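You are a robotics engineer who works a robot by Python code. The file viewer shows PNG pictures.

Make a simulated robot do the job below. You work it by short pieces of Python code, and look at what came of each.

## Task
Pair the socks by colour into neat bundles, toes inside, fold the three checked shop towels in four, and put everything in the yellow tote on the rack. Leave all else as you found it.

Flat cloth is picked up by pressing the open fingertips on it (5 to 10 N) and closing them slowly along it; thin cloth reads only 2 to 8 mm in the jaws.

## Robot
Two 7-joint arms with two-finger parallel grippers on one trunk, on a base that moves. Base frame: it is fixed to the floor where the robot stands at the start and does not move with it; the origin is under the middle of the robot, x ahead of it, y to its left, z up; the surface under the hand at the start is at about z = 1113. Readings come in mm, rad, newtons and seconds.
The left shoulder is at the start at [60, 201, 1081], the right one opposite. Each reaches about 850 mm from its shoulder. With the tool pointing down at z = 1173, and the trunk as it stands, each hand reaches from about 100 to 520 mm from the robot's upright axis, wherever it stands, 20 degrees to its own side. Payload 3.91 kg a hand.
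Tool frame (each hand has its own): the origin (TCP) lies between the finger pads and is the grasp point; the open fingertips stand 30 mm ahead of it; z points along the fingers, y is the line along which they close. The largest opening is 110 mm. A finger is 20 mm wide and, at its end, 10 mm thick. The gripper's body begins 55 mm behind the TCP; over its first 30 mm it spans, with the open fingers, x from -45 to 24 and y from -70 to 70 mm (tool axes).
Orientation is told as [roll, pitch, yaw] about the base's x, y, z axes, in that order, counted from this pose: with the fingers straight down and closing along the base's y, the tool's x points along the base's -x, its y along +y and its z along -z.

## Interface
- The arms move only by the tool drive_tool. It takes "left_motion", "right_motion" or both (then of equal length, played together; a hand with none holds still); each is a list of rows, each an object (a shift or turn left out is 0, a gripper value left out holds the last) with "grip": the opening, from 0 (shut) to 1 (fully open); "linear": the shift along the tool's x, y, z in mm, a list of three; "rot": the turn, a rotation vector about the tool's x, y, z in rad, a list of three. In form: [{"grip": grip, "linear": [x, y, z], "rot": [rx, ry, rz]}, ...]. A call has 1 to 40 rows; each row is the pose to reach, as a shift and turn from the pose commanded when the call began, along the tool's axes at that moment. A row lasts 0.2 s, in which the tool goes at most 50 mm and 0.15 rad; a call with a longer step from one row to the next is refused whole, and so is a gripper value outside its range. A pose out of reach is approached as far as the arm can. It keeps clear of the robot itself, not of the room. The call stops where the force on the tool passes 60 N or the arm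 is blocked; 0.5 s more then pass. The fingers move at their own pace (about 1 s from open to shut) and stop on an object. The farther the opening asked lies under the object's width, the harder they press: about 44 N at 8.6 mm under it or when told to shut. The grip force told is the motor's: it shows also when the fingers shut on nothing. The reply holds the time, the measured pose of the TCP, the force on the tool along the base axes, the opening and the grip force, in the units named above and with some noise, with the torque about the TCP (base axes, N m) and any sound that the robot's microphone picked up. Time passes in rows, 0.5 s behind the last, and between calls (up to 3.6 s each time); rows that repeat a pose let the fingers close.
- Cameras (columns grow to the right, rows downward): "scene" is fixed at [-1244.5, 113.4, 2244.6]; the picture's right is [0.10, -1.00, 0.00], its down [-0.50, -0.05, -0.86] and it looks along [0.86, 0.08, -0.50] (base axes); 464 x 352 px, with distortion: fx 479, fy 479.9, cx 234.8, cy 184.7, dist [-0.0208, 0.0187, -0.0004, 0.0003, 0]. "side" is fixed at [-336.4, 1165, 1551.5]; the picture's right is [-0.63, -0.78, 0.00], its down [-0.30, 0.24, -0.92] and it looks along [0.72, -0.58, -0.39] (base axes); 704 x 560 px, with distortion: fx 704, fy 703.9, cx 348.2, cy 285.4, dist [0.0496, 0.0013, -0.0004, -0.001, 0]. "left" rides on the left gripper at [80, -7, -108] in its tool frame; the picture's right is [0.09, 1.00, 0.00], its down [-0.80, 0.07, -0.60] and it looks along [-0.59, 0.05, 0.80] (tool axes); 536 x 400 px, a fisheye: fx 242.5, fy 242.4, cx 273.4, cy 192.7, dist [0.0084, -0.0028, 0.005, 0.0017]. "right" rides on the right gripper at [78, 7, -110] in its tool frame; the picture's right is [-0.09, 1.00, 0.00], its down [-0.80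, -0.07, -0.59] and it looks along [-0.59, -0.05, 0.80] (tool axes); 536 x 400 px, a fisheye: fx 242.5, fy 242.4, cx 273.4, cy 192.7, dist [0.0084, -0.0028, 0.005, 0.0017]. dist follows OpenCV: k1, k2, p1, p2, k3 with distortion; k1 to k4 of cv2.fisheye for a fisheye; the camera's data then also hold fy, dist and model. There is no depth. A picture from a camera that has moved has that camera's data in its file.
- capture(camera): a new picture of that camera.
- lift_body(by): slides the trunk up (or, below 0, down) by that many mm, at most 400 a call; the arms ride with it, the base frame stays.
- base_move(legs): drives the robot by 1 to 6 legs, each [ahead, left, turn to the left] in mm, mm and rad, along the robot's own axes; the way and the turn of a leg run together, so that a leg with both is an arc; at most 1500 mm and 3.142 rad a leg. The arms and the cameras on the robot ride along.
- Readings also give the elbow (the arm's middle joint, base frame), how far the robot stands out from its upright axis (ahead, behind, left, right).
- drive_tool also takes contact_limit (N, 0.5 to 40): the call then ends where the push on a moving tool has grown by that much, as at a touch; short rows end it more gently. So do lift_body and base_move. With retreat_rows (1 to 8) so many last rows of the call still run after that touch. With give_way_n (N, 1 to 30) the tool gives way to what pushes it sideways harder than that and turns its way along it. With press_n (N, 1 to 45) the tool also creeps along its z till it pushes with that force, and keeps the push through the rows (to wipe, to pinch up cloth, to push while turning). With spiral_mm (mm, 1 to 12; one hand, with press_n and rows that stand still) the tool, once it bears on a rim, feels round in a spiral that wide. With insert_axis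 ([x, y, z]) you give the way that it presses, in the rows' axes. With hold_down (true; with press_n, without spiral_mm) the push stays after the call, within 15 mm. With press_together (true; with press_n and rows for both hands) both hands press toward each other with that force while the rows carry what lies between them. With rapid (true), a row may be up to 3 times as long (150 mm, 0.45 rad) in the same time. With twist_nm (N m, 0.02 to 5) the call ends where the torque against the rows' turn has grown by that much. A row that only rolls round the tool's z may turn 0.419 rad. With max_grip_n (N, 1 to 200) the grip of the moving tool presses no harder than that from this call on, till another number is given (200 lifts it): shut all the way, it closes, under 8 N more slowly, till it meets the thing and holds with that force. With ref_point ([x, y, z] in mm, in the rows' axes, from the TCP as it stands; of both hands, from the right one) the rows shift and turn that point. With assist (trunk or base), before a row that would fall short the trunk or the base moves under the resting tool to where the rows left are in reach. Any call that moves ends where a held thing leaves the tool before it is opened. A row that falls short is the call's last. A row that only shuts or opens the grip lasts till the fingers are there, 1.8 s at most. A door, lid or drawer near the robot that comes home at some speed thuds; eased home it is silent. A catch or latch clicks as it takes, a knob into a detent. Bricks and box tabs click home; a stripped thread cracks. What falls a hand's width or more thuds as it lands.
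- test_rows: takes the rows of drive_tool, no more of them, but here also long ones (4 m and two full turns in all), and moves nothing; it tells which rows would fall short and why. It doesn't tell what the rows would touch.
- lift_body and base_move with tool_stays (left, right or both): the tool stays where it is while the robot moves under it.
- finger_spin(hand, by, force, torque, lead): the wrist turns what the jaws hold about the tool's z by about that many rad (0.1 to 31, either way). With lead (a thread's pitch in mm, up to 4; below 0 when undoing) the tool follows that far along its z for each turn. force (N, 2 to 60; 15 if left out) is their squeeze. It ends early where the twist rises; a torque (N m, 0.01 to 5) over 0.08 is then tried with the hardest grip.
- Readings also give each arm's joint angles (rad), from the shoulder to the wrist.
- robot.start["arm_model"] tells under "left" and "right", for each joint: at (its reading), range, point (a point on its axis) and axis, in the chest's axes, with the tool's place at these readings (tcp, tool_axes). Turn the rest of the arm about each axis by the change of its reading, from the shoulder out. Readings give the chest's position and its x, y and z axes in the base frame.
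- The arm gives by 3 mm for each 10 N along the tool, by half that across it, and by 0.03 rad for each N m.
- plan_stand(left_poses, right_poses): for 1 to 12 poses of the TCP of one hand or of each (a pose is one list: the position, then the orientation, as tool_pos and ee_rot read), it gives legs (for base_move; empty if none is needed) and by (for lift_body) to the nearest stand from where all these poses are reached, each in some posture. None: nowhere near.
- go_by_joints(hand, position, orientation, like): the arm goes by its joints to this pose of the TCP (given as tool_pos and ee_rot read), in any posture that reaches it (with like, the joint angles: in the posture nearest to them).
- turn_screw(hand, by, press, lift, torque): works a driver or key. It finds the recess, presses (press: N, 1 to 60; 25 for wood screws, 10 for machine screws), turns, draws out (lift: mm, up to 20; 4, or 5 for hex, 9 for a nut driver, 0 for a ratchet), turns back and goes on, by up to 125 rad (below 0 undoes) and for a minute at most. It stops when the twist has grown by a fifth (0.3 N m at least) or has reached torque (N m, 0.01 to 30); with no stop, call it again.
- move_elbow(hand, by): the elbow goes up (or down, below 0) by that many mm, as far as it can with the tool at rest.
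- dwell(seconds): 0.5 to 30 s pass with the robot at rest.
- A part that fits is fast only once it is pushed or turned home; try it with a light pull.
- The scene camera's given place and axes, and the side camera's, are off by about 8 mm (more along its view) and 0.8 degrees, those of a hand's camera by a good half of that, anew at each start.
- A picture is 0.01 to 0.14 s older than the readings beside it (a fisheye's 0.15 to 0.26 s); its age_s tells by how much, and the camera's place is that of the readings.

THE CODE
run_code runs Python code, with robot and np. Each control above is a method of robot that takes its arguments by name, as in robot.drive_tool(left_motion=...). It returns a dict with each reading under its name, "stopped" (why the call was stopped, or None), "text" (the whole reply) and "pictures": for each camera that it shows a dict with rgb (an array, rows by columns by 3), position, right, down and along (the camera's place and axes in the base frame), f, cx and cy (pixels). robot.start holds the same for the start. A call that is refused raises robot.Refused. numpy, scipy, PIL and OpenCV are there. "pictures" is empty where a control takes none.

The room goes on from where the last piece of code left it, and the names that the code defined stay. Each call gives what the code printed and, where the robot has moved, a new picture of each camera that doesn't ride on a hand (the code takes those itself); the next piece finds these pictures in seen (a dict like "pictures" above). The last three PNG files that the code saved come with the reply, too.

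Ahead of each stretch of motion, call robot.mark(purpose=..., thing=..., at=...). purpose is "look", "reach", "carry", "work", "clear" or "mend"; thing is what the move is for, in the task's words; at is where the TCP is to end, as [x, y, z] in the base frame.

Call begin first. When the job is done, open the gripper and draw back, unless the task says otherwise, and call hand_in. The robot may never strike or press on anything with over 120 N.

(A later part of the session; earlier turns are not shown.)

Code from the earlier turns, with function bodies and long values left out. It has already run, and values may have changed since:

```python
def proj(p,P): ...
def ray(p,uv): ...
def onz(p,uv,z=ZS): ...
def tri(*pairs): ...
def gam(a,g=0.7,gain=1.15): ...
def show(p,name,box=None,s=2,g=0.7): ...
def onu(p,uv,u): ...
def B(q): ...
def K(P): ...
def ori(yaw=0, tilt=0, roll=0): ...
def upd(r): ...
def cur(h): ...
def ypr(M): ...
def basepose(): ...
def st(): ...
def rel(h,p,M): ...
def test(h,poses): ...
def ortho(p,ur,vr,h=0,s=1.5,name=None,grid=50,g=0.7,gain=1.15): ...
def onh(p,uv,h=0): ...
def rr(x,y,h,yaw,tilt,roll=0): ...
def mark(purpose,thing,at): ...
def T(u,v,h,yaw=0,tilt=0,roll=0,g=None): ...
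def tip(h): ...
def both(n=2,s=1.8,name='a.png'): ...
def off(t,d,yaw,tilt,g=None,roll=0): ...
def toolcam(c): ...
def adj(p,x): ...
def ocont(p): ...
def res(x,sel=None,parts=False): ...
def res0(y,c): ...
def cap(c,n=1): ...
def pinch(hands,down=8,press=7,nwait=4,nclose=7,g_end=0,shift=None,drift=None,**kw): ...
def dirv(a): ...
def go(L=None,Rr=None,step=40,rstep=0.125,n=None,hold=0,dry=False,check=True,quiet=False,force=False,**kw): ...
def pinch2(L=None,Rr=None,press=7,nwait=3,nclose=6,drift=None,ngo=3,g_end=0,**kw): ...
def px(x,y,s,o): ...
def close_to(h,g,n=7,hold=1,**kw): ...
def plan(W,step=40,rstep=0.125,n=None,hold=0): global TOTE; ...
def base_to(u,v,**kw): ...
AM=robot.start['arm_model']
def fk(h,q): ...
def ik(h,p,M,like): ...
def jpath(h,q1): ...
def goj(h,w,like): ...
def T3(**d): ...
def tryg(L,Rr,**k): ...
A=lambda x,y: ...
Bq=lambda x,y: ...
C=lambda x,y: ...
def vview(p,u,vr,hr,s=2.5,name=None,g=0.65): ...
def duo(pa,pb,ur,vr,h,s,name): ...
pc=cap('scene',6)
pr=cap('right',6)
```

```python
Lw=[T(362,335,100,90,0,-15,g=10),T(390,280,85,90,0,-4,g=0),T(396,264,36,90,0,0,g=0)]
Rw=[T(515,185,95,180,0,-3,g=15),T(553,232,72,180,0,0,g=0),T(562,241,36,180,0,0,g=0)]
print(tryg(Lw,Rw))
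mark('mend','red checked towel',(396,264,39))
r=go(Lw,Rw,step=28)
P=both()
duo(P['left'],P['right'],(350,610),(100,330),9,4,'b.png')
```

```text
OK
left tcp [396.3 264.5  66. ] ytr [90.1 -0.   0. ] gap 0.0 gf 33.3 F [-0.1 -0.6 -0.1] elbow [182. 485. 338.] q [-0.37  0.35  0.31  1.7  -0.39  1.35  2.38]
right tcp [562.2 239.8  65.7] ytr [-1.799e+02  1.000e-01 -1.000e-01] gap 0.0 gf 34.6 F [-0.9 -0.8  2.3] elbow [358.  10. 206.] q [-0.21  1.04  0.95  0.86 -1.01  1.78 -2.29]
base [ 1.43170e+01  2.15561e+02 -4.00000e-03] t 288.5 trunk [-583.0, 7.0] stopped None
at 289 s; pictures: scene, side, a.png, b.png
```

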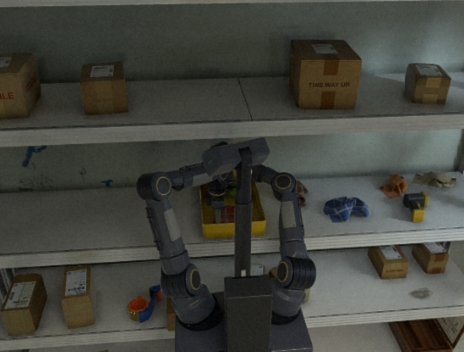

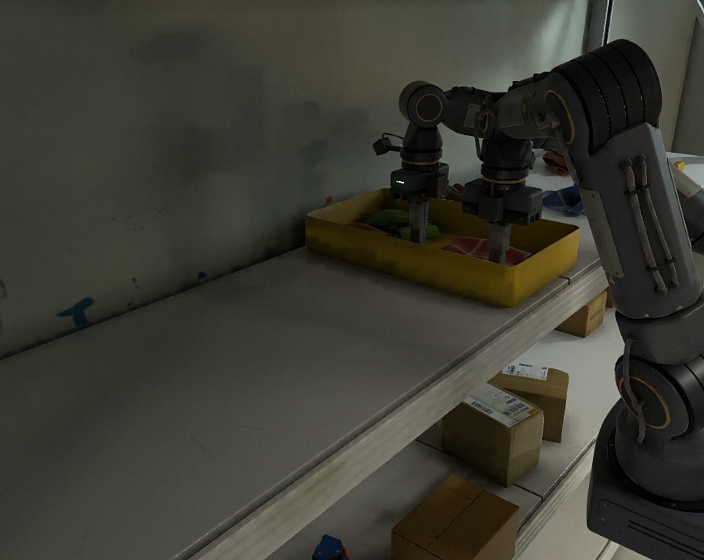

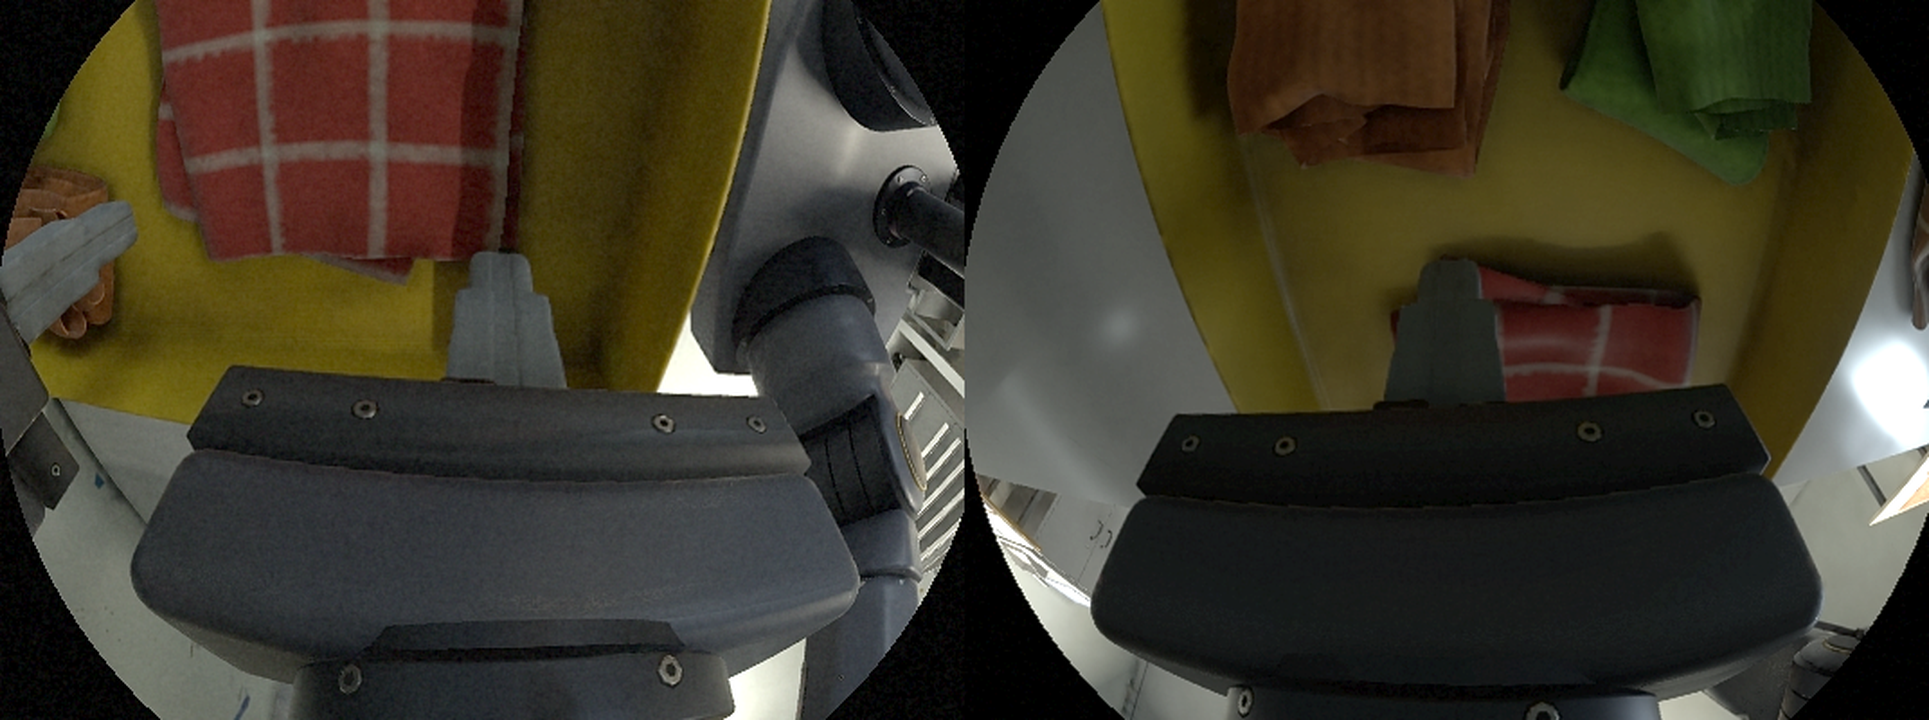

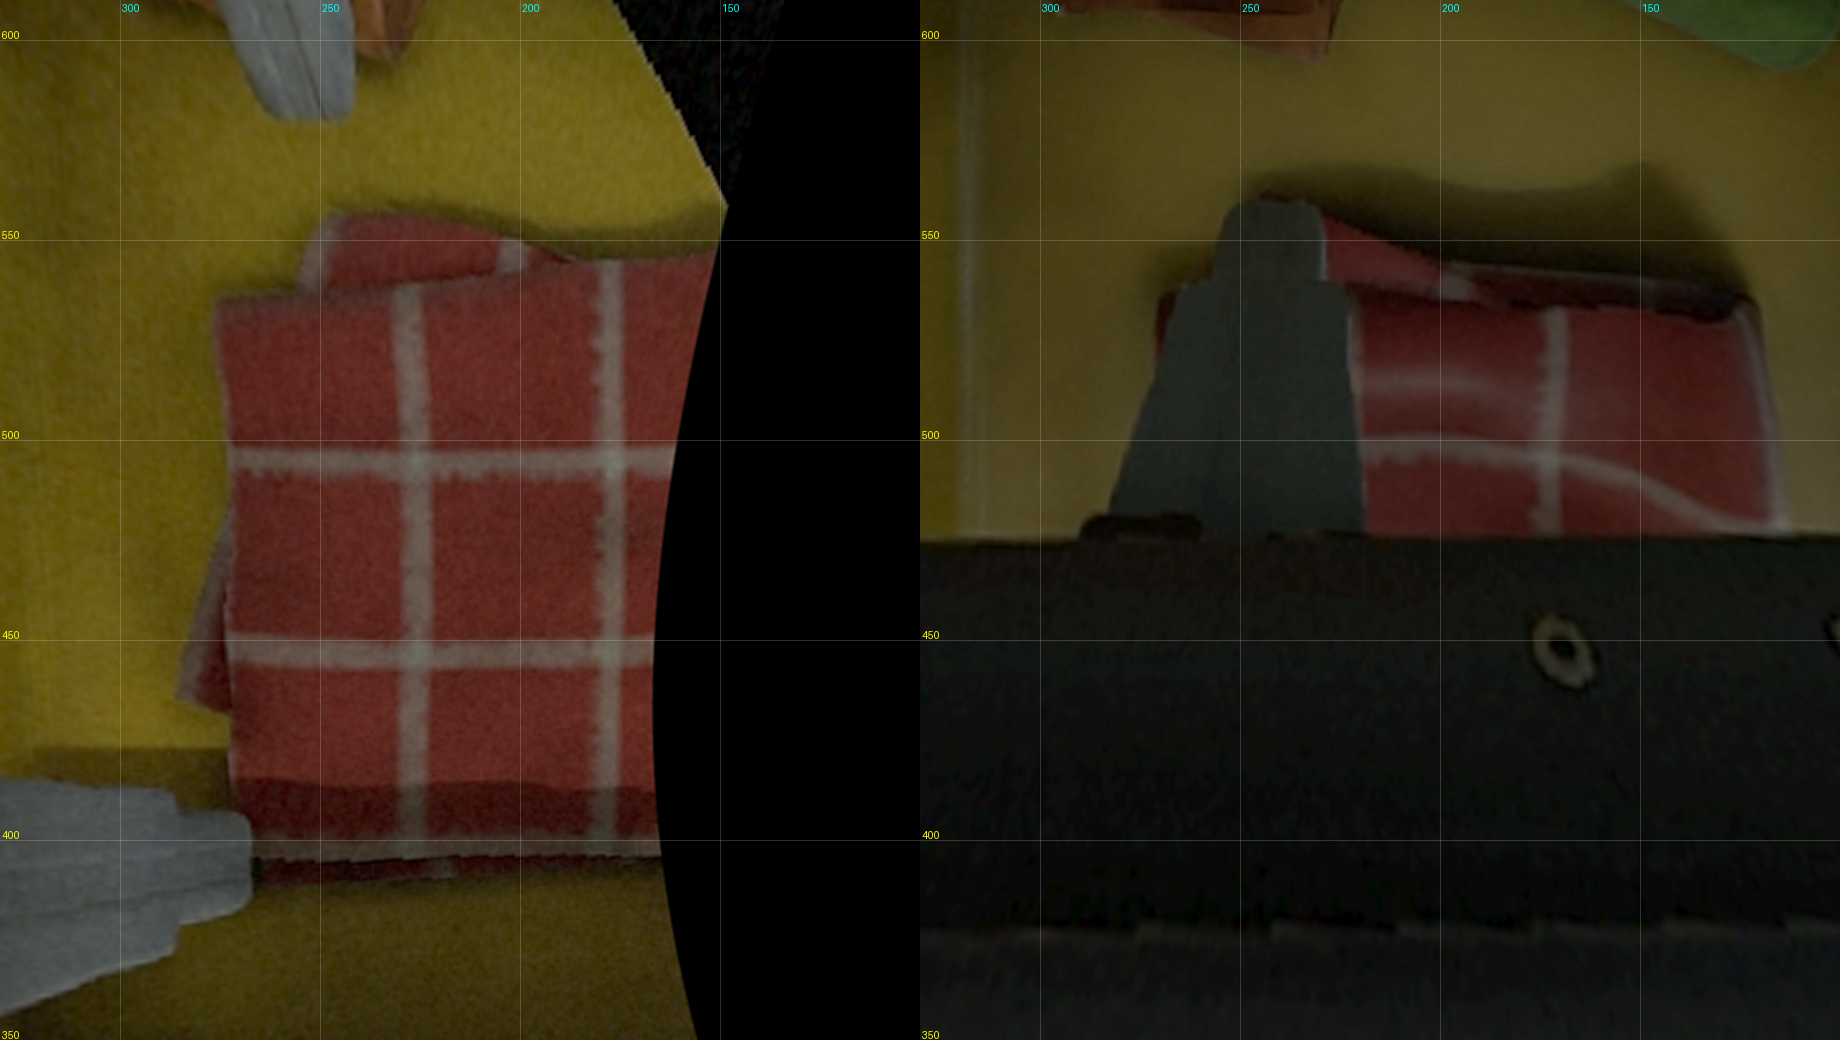

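```python
r=go([T(396,264,13,90,0,0)],[T(561,240,13,180,0,0)],n=2,quiet=True)
def lin(h,d): 
    p0,M0=cur(h); return [float(x) for x in M0.T@np.array(d,float)]
Lr=[dict(linear=lin('left',(0,0,-2)))]*5+[dict(linear=lin('left',(23*i/6,15*i/6,-2))) for i in range(1,7)]
Rr_=[dict(linear=lin('right',(0,0,-2)))]*11
r=upd(robot.drive_tool(left_motion=Lr,right_motion=Rr_,press_n=5)); st(); print(tip('left'),tip('right'))
P=both()
duo(P['left'],P['right'],(350,610),(100,330),9,4,'b.png')
```

```text
left tcp [418.6 277.3  36.4] ytr [89.9 -0.3 -0.1] gap 0.0 gf 33.8 F [-1.6 -0.8  5.4] elbow [198. 483. 333.] q [-0.32  0.4   0.27  1.71 -0.41  1.27  2.33]
right tcp [560.1 240.2  36.3] ytr [-1.799e+02  1.000e-01 -1.000e-01] gap 0.0 gf 34.0 F [-0.5 -0.7  3.1] elbow [362.   0. 199.] q [-0.17  1.05  0.94  0.95 -1.    1.71 -2.26]
base [ 1.43170e+01  2.15561e+02 -4.00000e-03] t 292.6 trunk [-583.0, 7.0] stopped None
[418.67801223 277.16749717   6.400435  ] [560.01930064 240.22672172   6.30012   ]
at 293 s; pictures: scene, side, a.png, b.png
```

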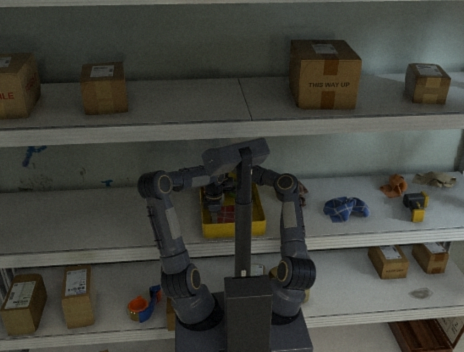

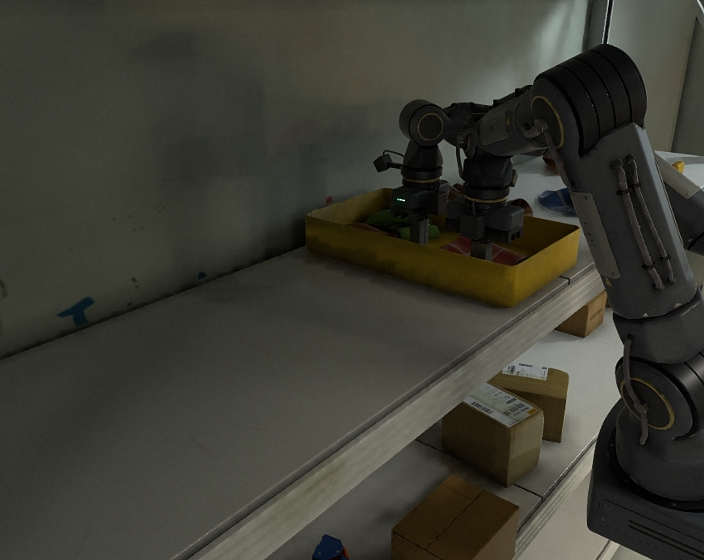

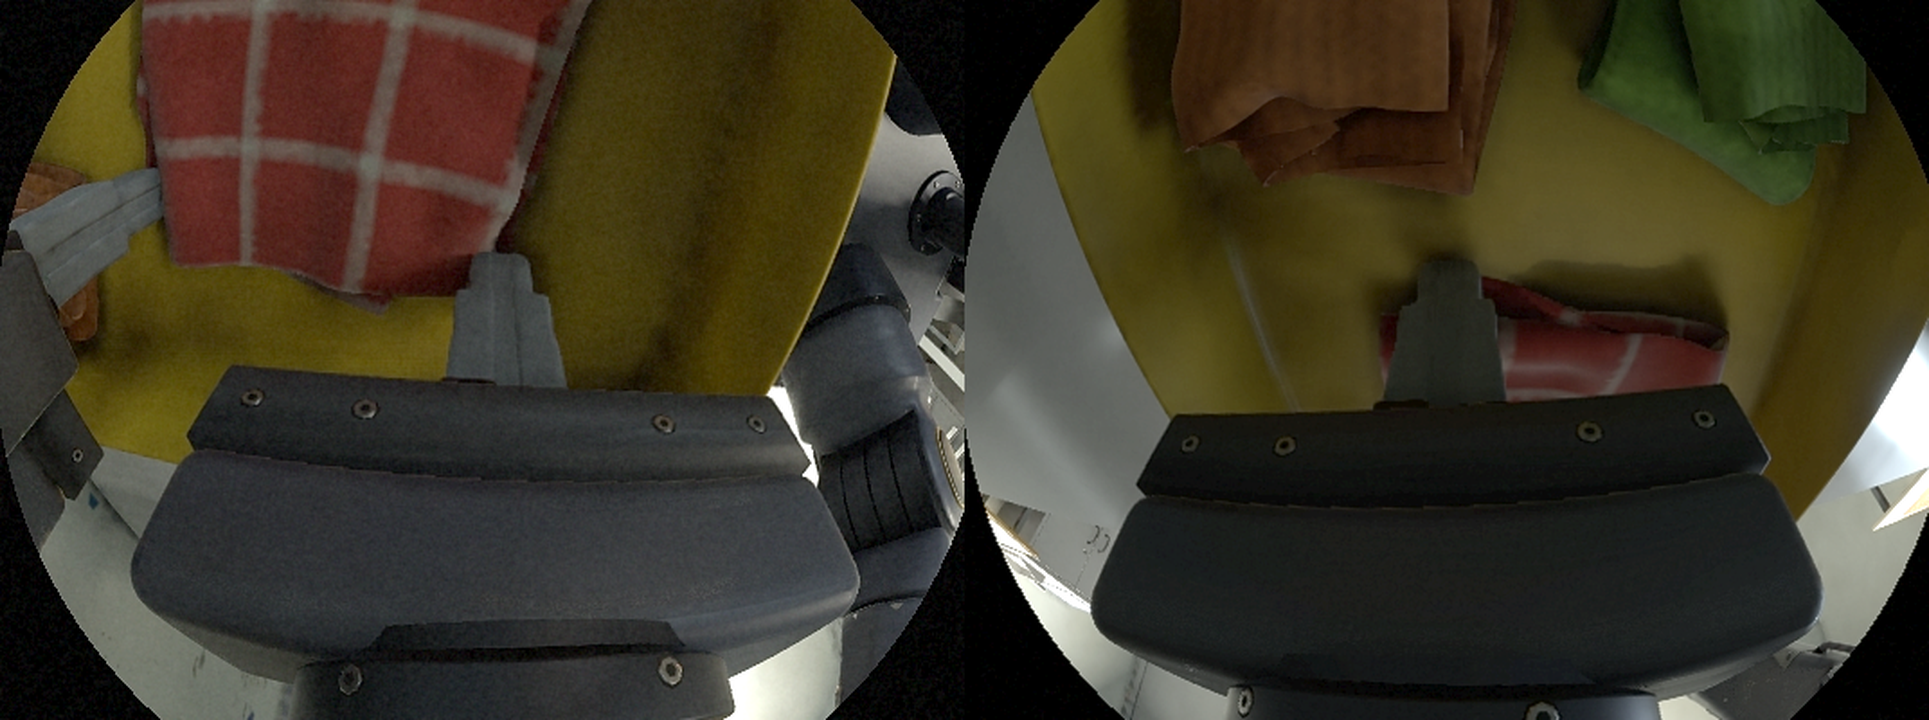

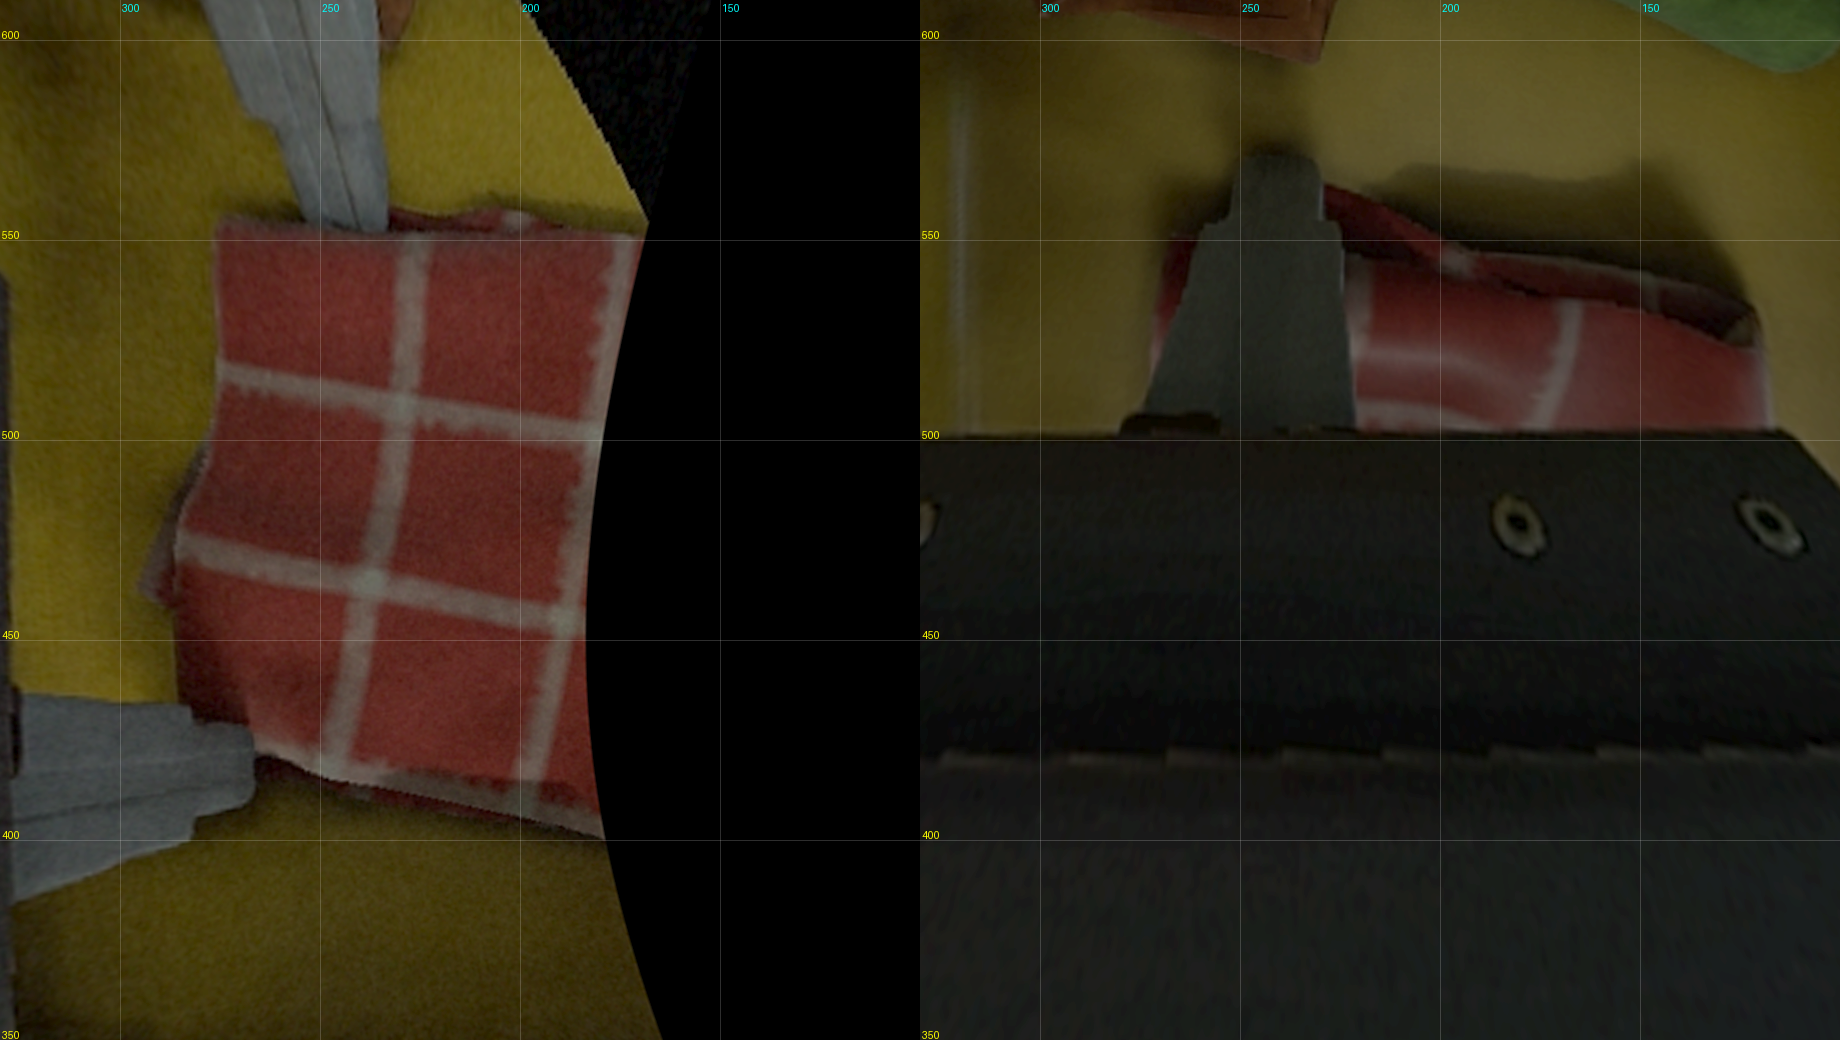

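```python
Lr=[dict(linear=lin('left',(0,0,0)))]*2+[dict(linear=lin('left',(16*i/4,0,0))) for i in range(1,5)]
Rr_=[dict(linear=lin('right',(0,0,0)))]*6
r=upd(robot.drive_tool(left_motion=Lr,right_motion=Rr_,press_n=6)); st(); print(tip('left'),tip('right'))
P=both()
duo(P['left'],P['right'],(350,610),(100,330),9,4,'b.png')
ps=cap('side',4); show(ps,'c.png',(410,200,560,290),10,g=0.6)
```

```text
left tcp [434.1 277.3  36.4] ytr [89.9 -0.2 -0.1] gap 0.0 gf 33.6 F [-1.6 -0.6  5.7] elbow [210. 479. 329.] q [-0.32  0.44  0.26  1.66 -0.42  1.28  2.31]
right tcp [560.1 240.1  35.8] ytr [-179.9   -0.    -0.2] gap 0.0 gf 34.0 F [ 0.1 -0.4  6.1] elbow [362.   0. 199.] q [-0.16  1.05  0.94  0.95 -1.    1.7  -2.26]
base [ 1.43380e+01  2.15659e+02 -4.00000e-03] t 294.3 trunk [-583.0, 7.0] stopped None
[434.11341084 277.20463244   6.400195  ] [560.05834708 240.18900164   5.80024   ]
at 294 s; pictures: scene, side, a.png, b.png, c.png
```

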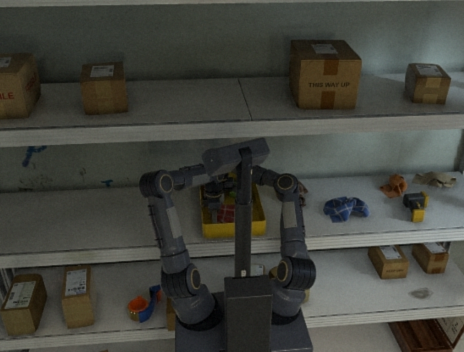

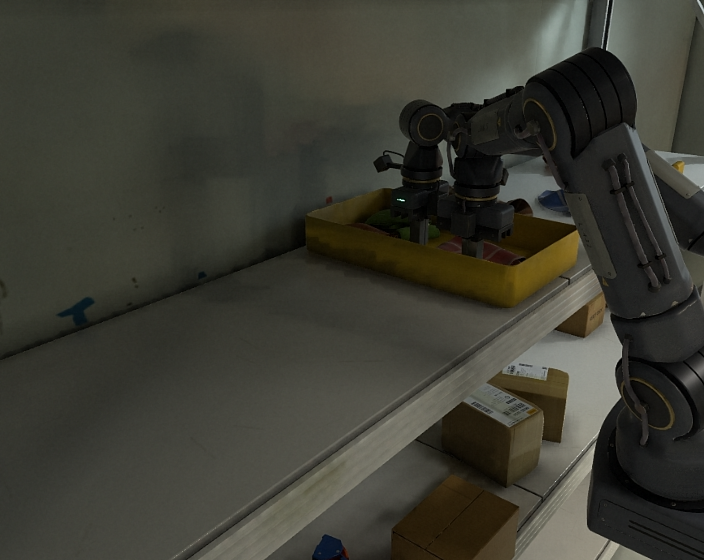

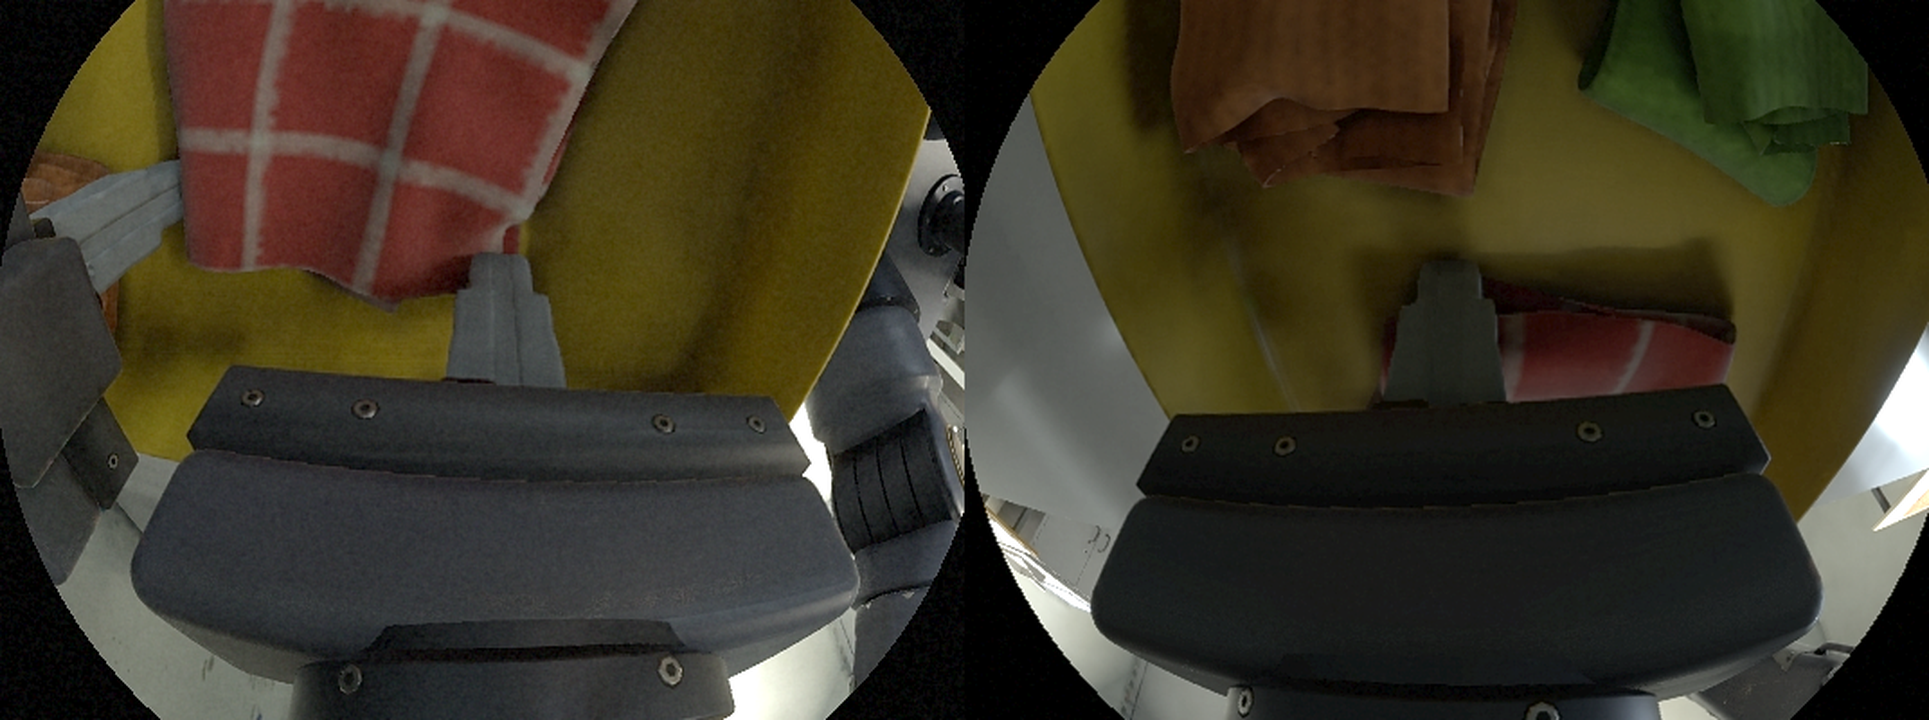

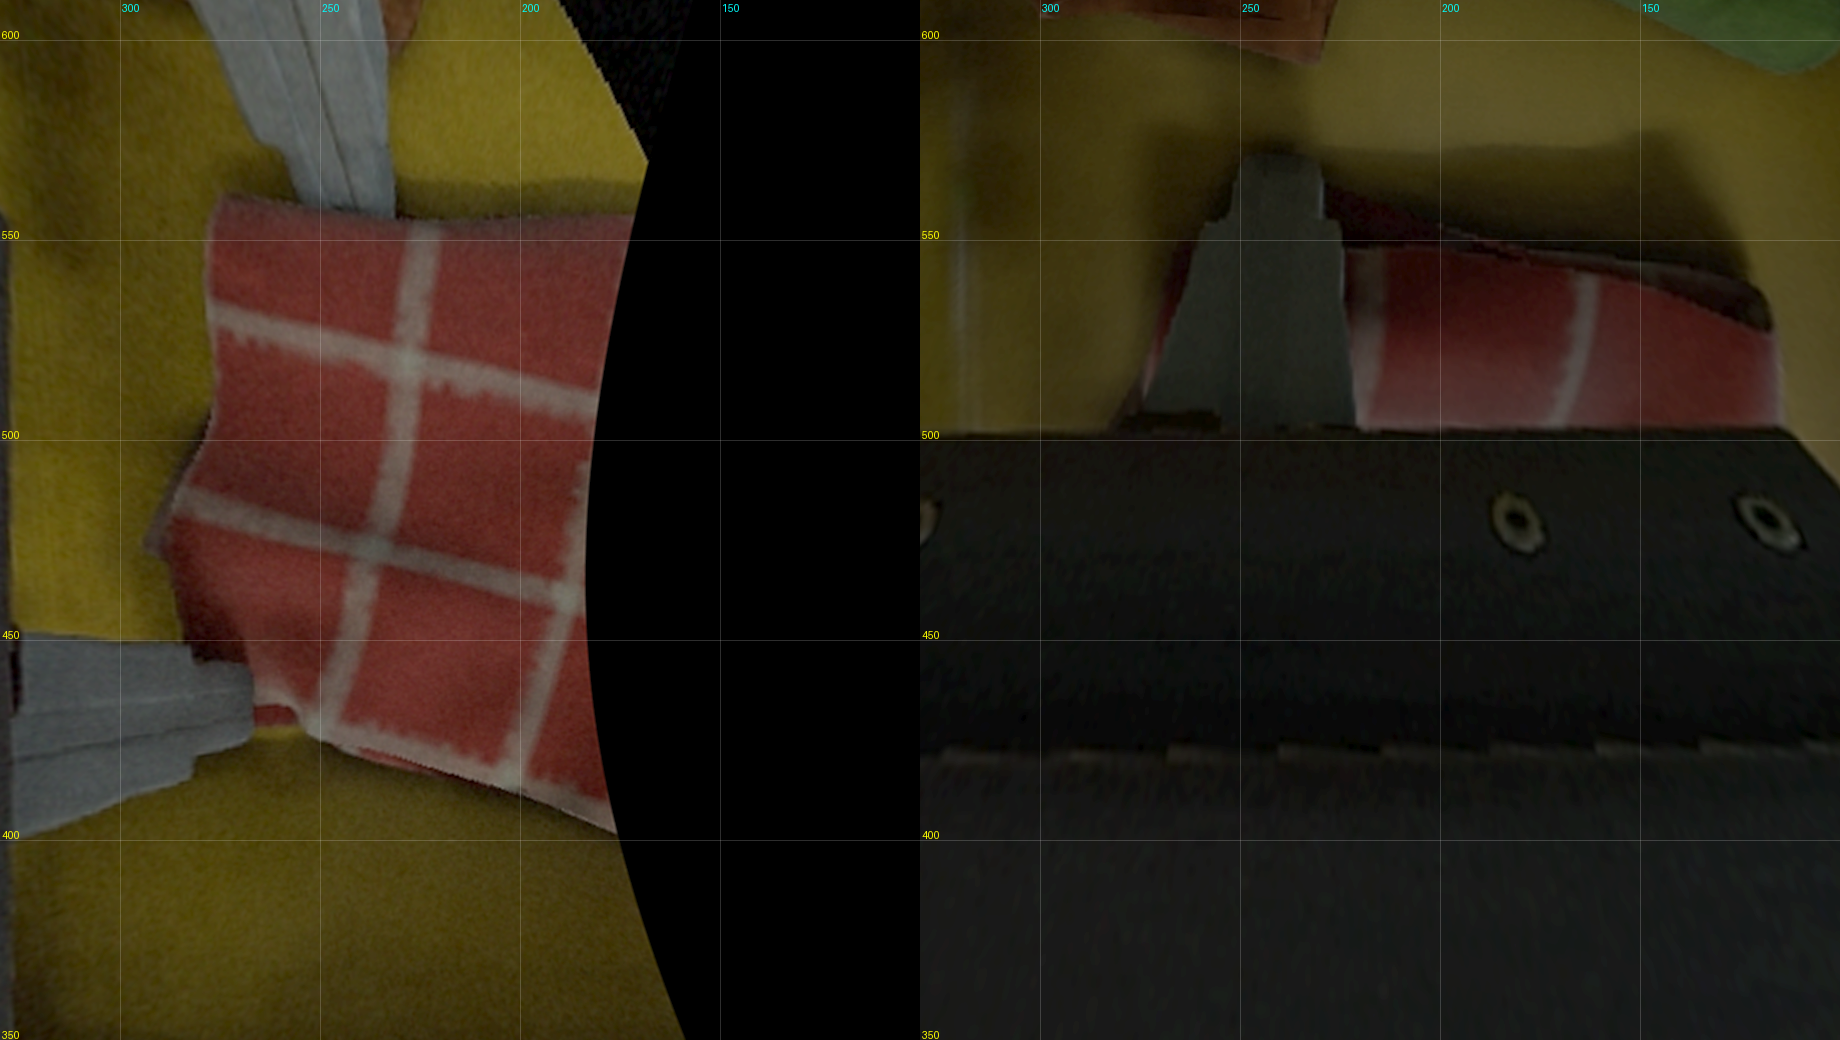

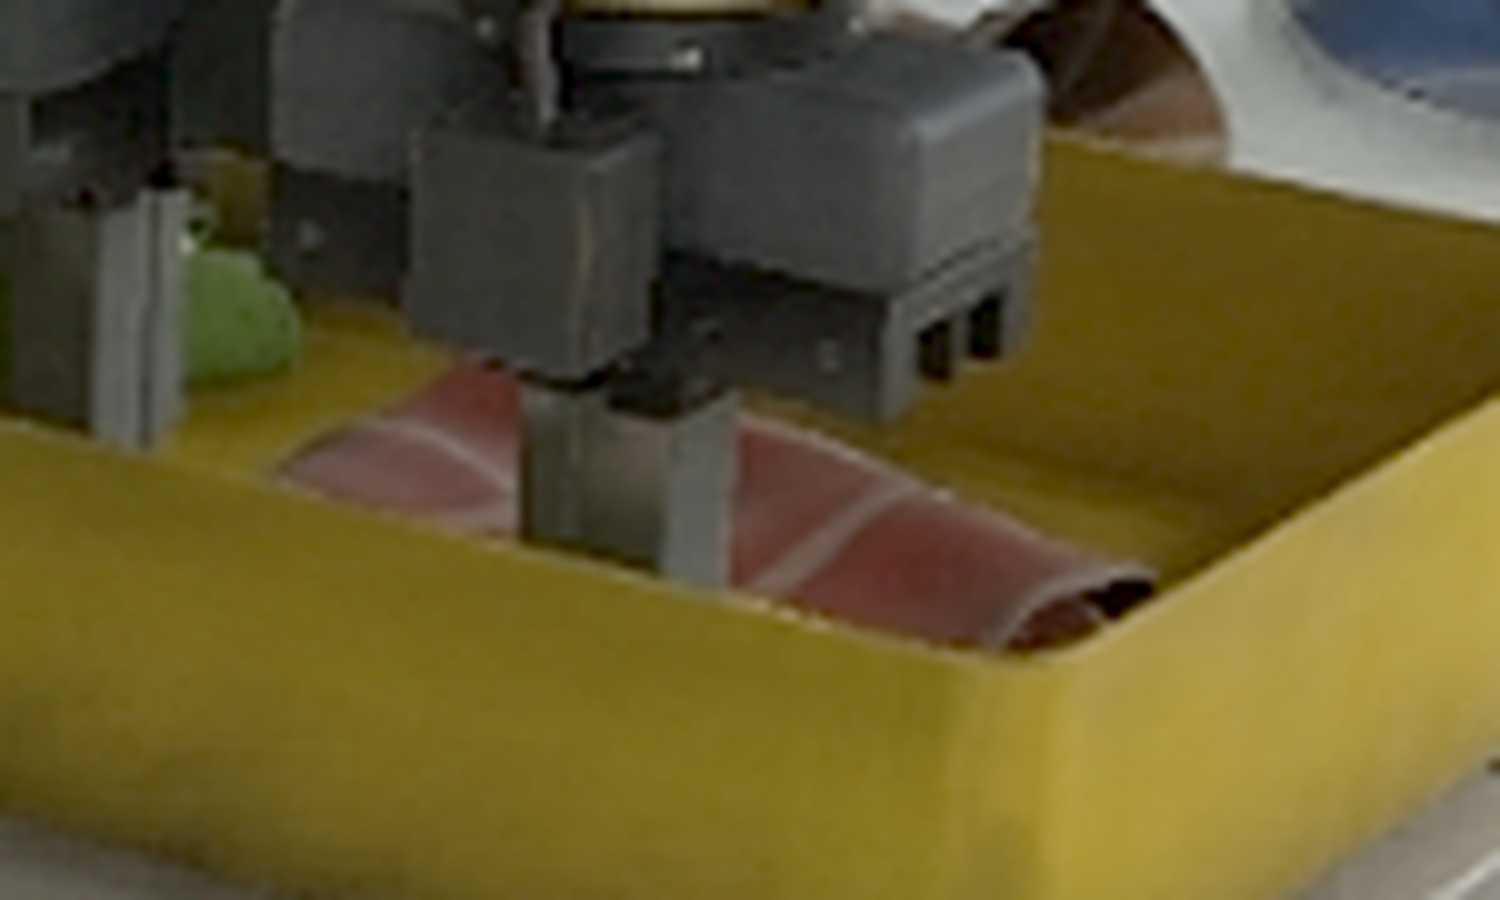

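```python
Lr=[dict(linear=lin('left',(-21*i/4,-3*i/4,0))) for i in range(1,5)]
Rr_=[dict(linear=lin('right',(0,0,0)))]*4
r=upd(robot.drive_tool(left_motion=Lr,right_motion=Rr_,press_n=6)); print(tip('left'),tip('right'))
P=both()
duo(P['left'],P['right'],(350,610),(100,330),9,4,'b.png')
```

```text
[414.72303759 275.24100278   6.40086999] [559.99842412 240.12892514   5.80012   ]
at 296 s; pictures: scene, side, a.png, b.png
```

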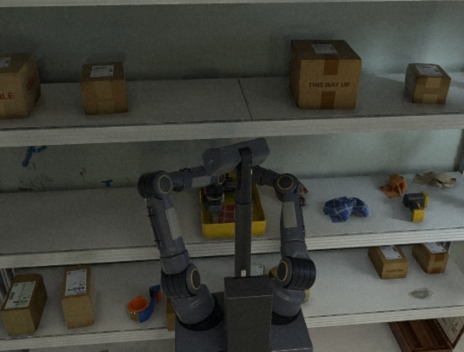

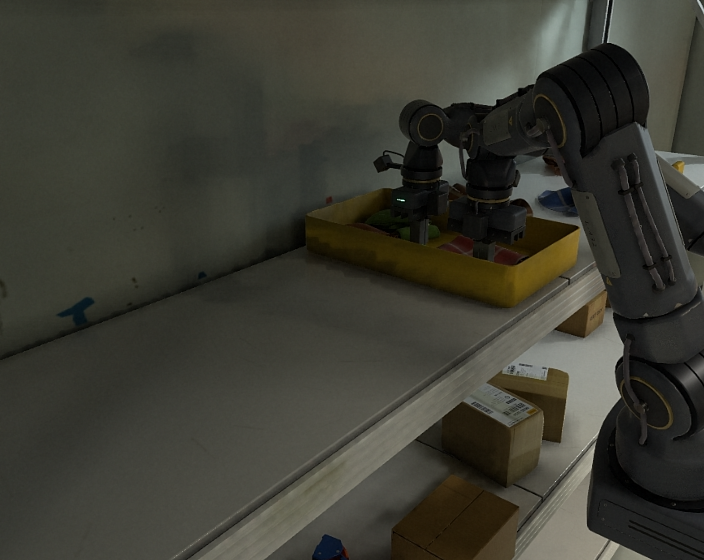

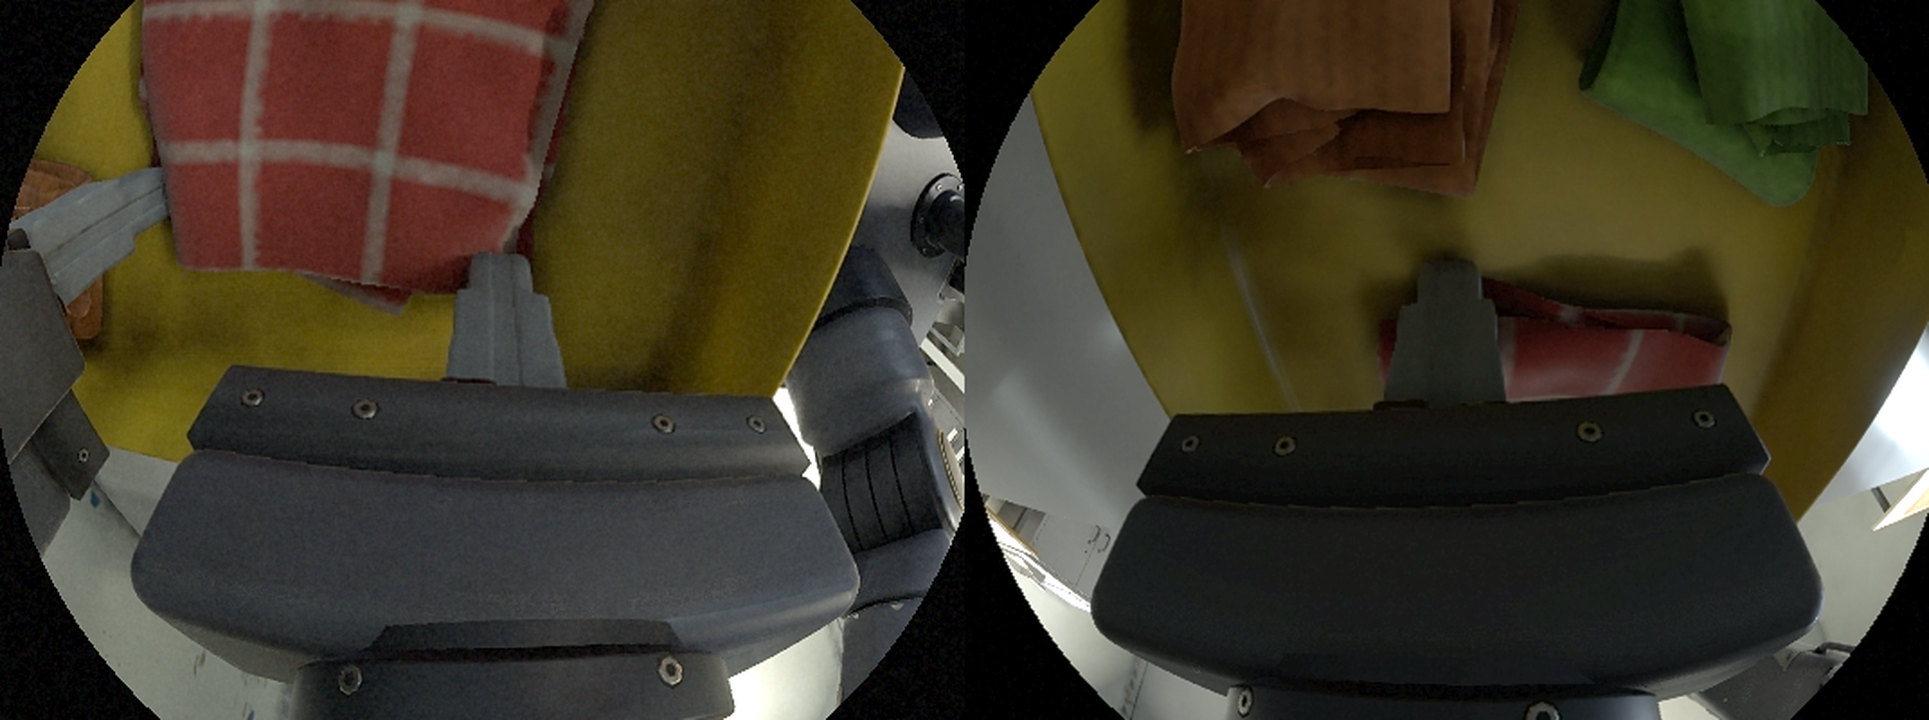

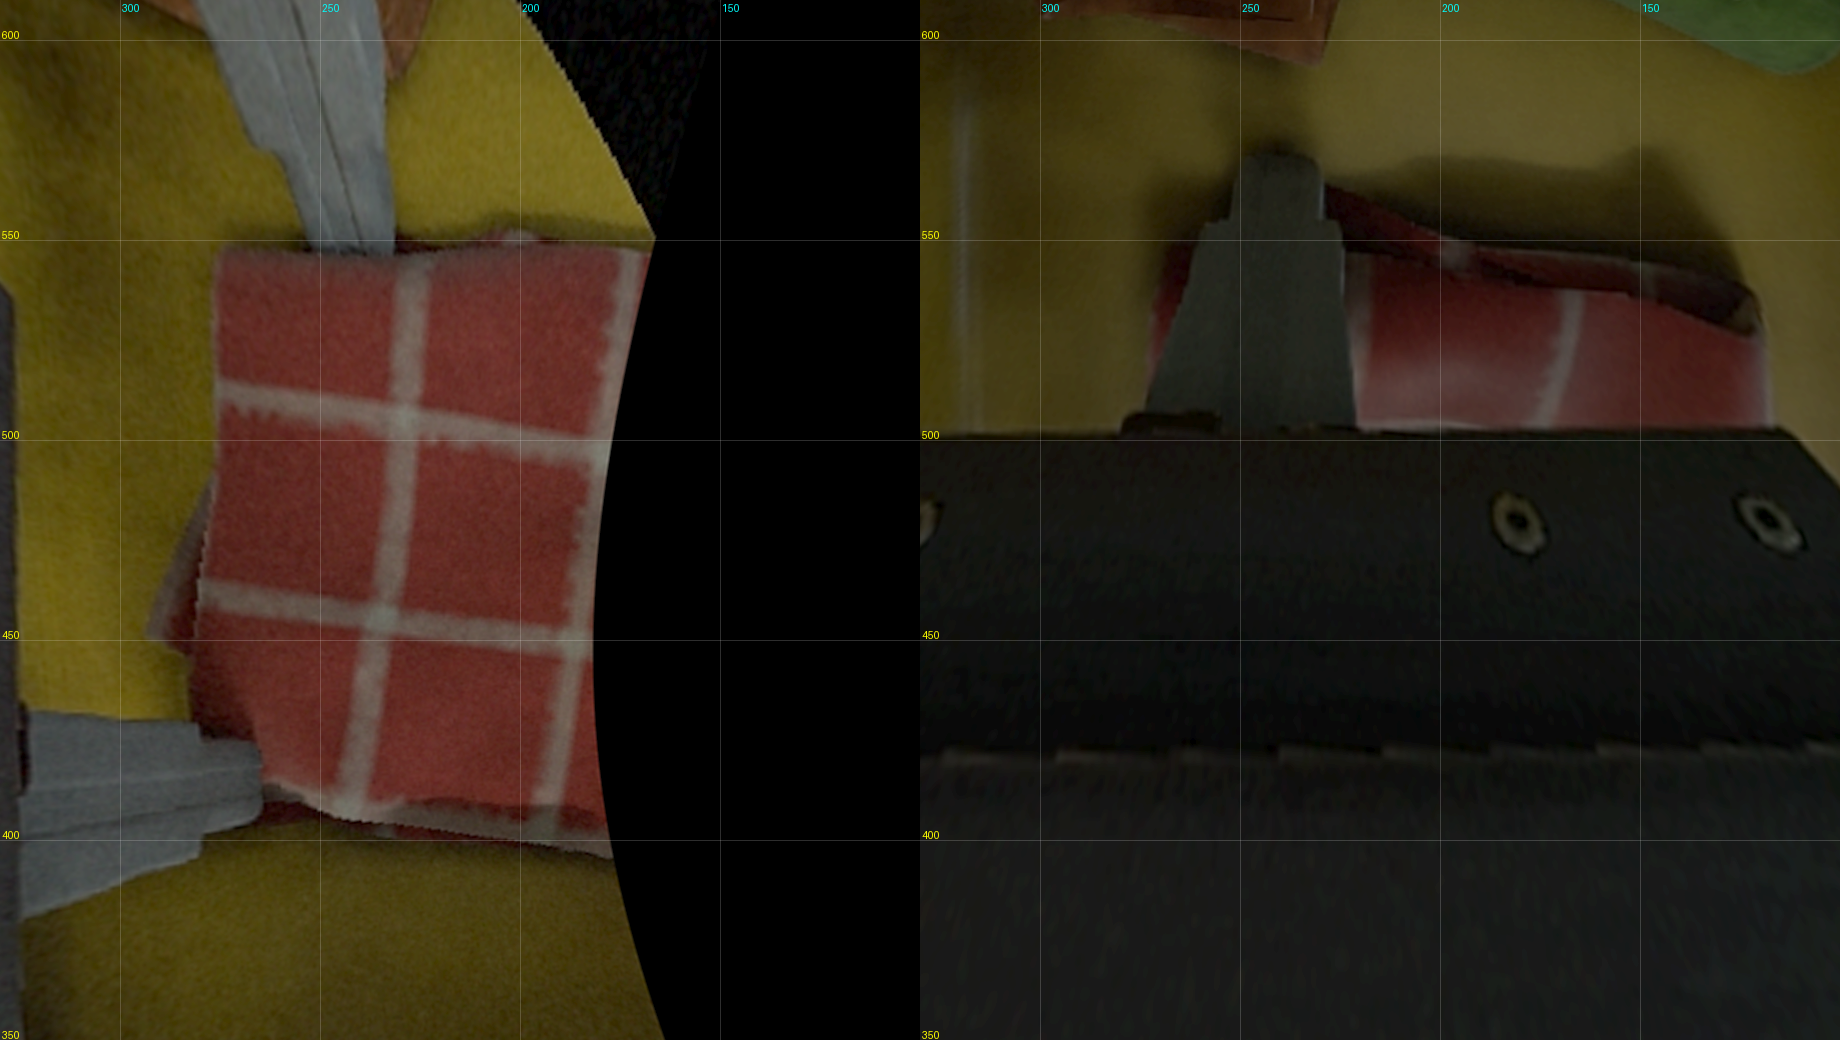

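```python
Lw=[T(415,276,22,90,0,-4),T(440,290,34,90,0,-15),T(458,298,30,90,0,-20)]
Rw=[T(560,240,20,180,0,0),T(558,255,42,180,4,0),T(550,278,40,180,8,0)]
print(ori(180,8,0)[:,2])
r=go(Lw,Rw,n=6)
P=both()
duo(P['left'],P['right'],(350,610),(100,330),9,4,'b.png')
```

```text
[-1.39173101e-01  1.70437893e-17 -9.90268069e-01]
left tcp [447.6 298.3  55.8] ytr [ 90.1  -0.  -19.4] gap 0.0 gf 33.5 F [ 0.2 -0.1 -0.1] elbow [156. 498. 343.] q [-0.36  0.26  0.22  1.84 -0.63  1.03  2.42]
right tcp [554.1 278.5  68.2] ytr [-179.9    7.7    0.3] gap 0.0 gf 33.8 F [-0.7 -0.7  2.5] elbow [363.  70. 189.] q [-0.36  1.16  0.9   0.58 -0.96  1.94 -2.34]
base [ 1.43170e+01  2.15561e+02 -4.00000e-03] t 297.3 trunk [-583.0, 7.0] stopped None
at 297 s; pictures: scene, side, a.png, b.png
```

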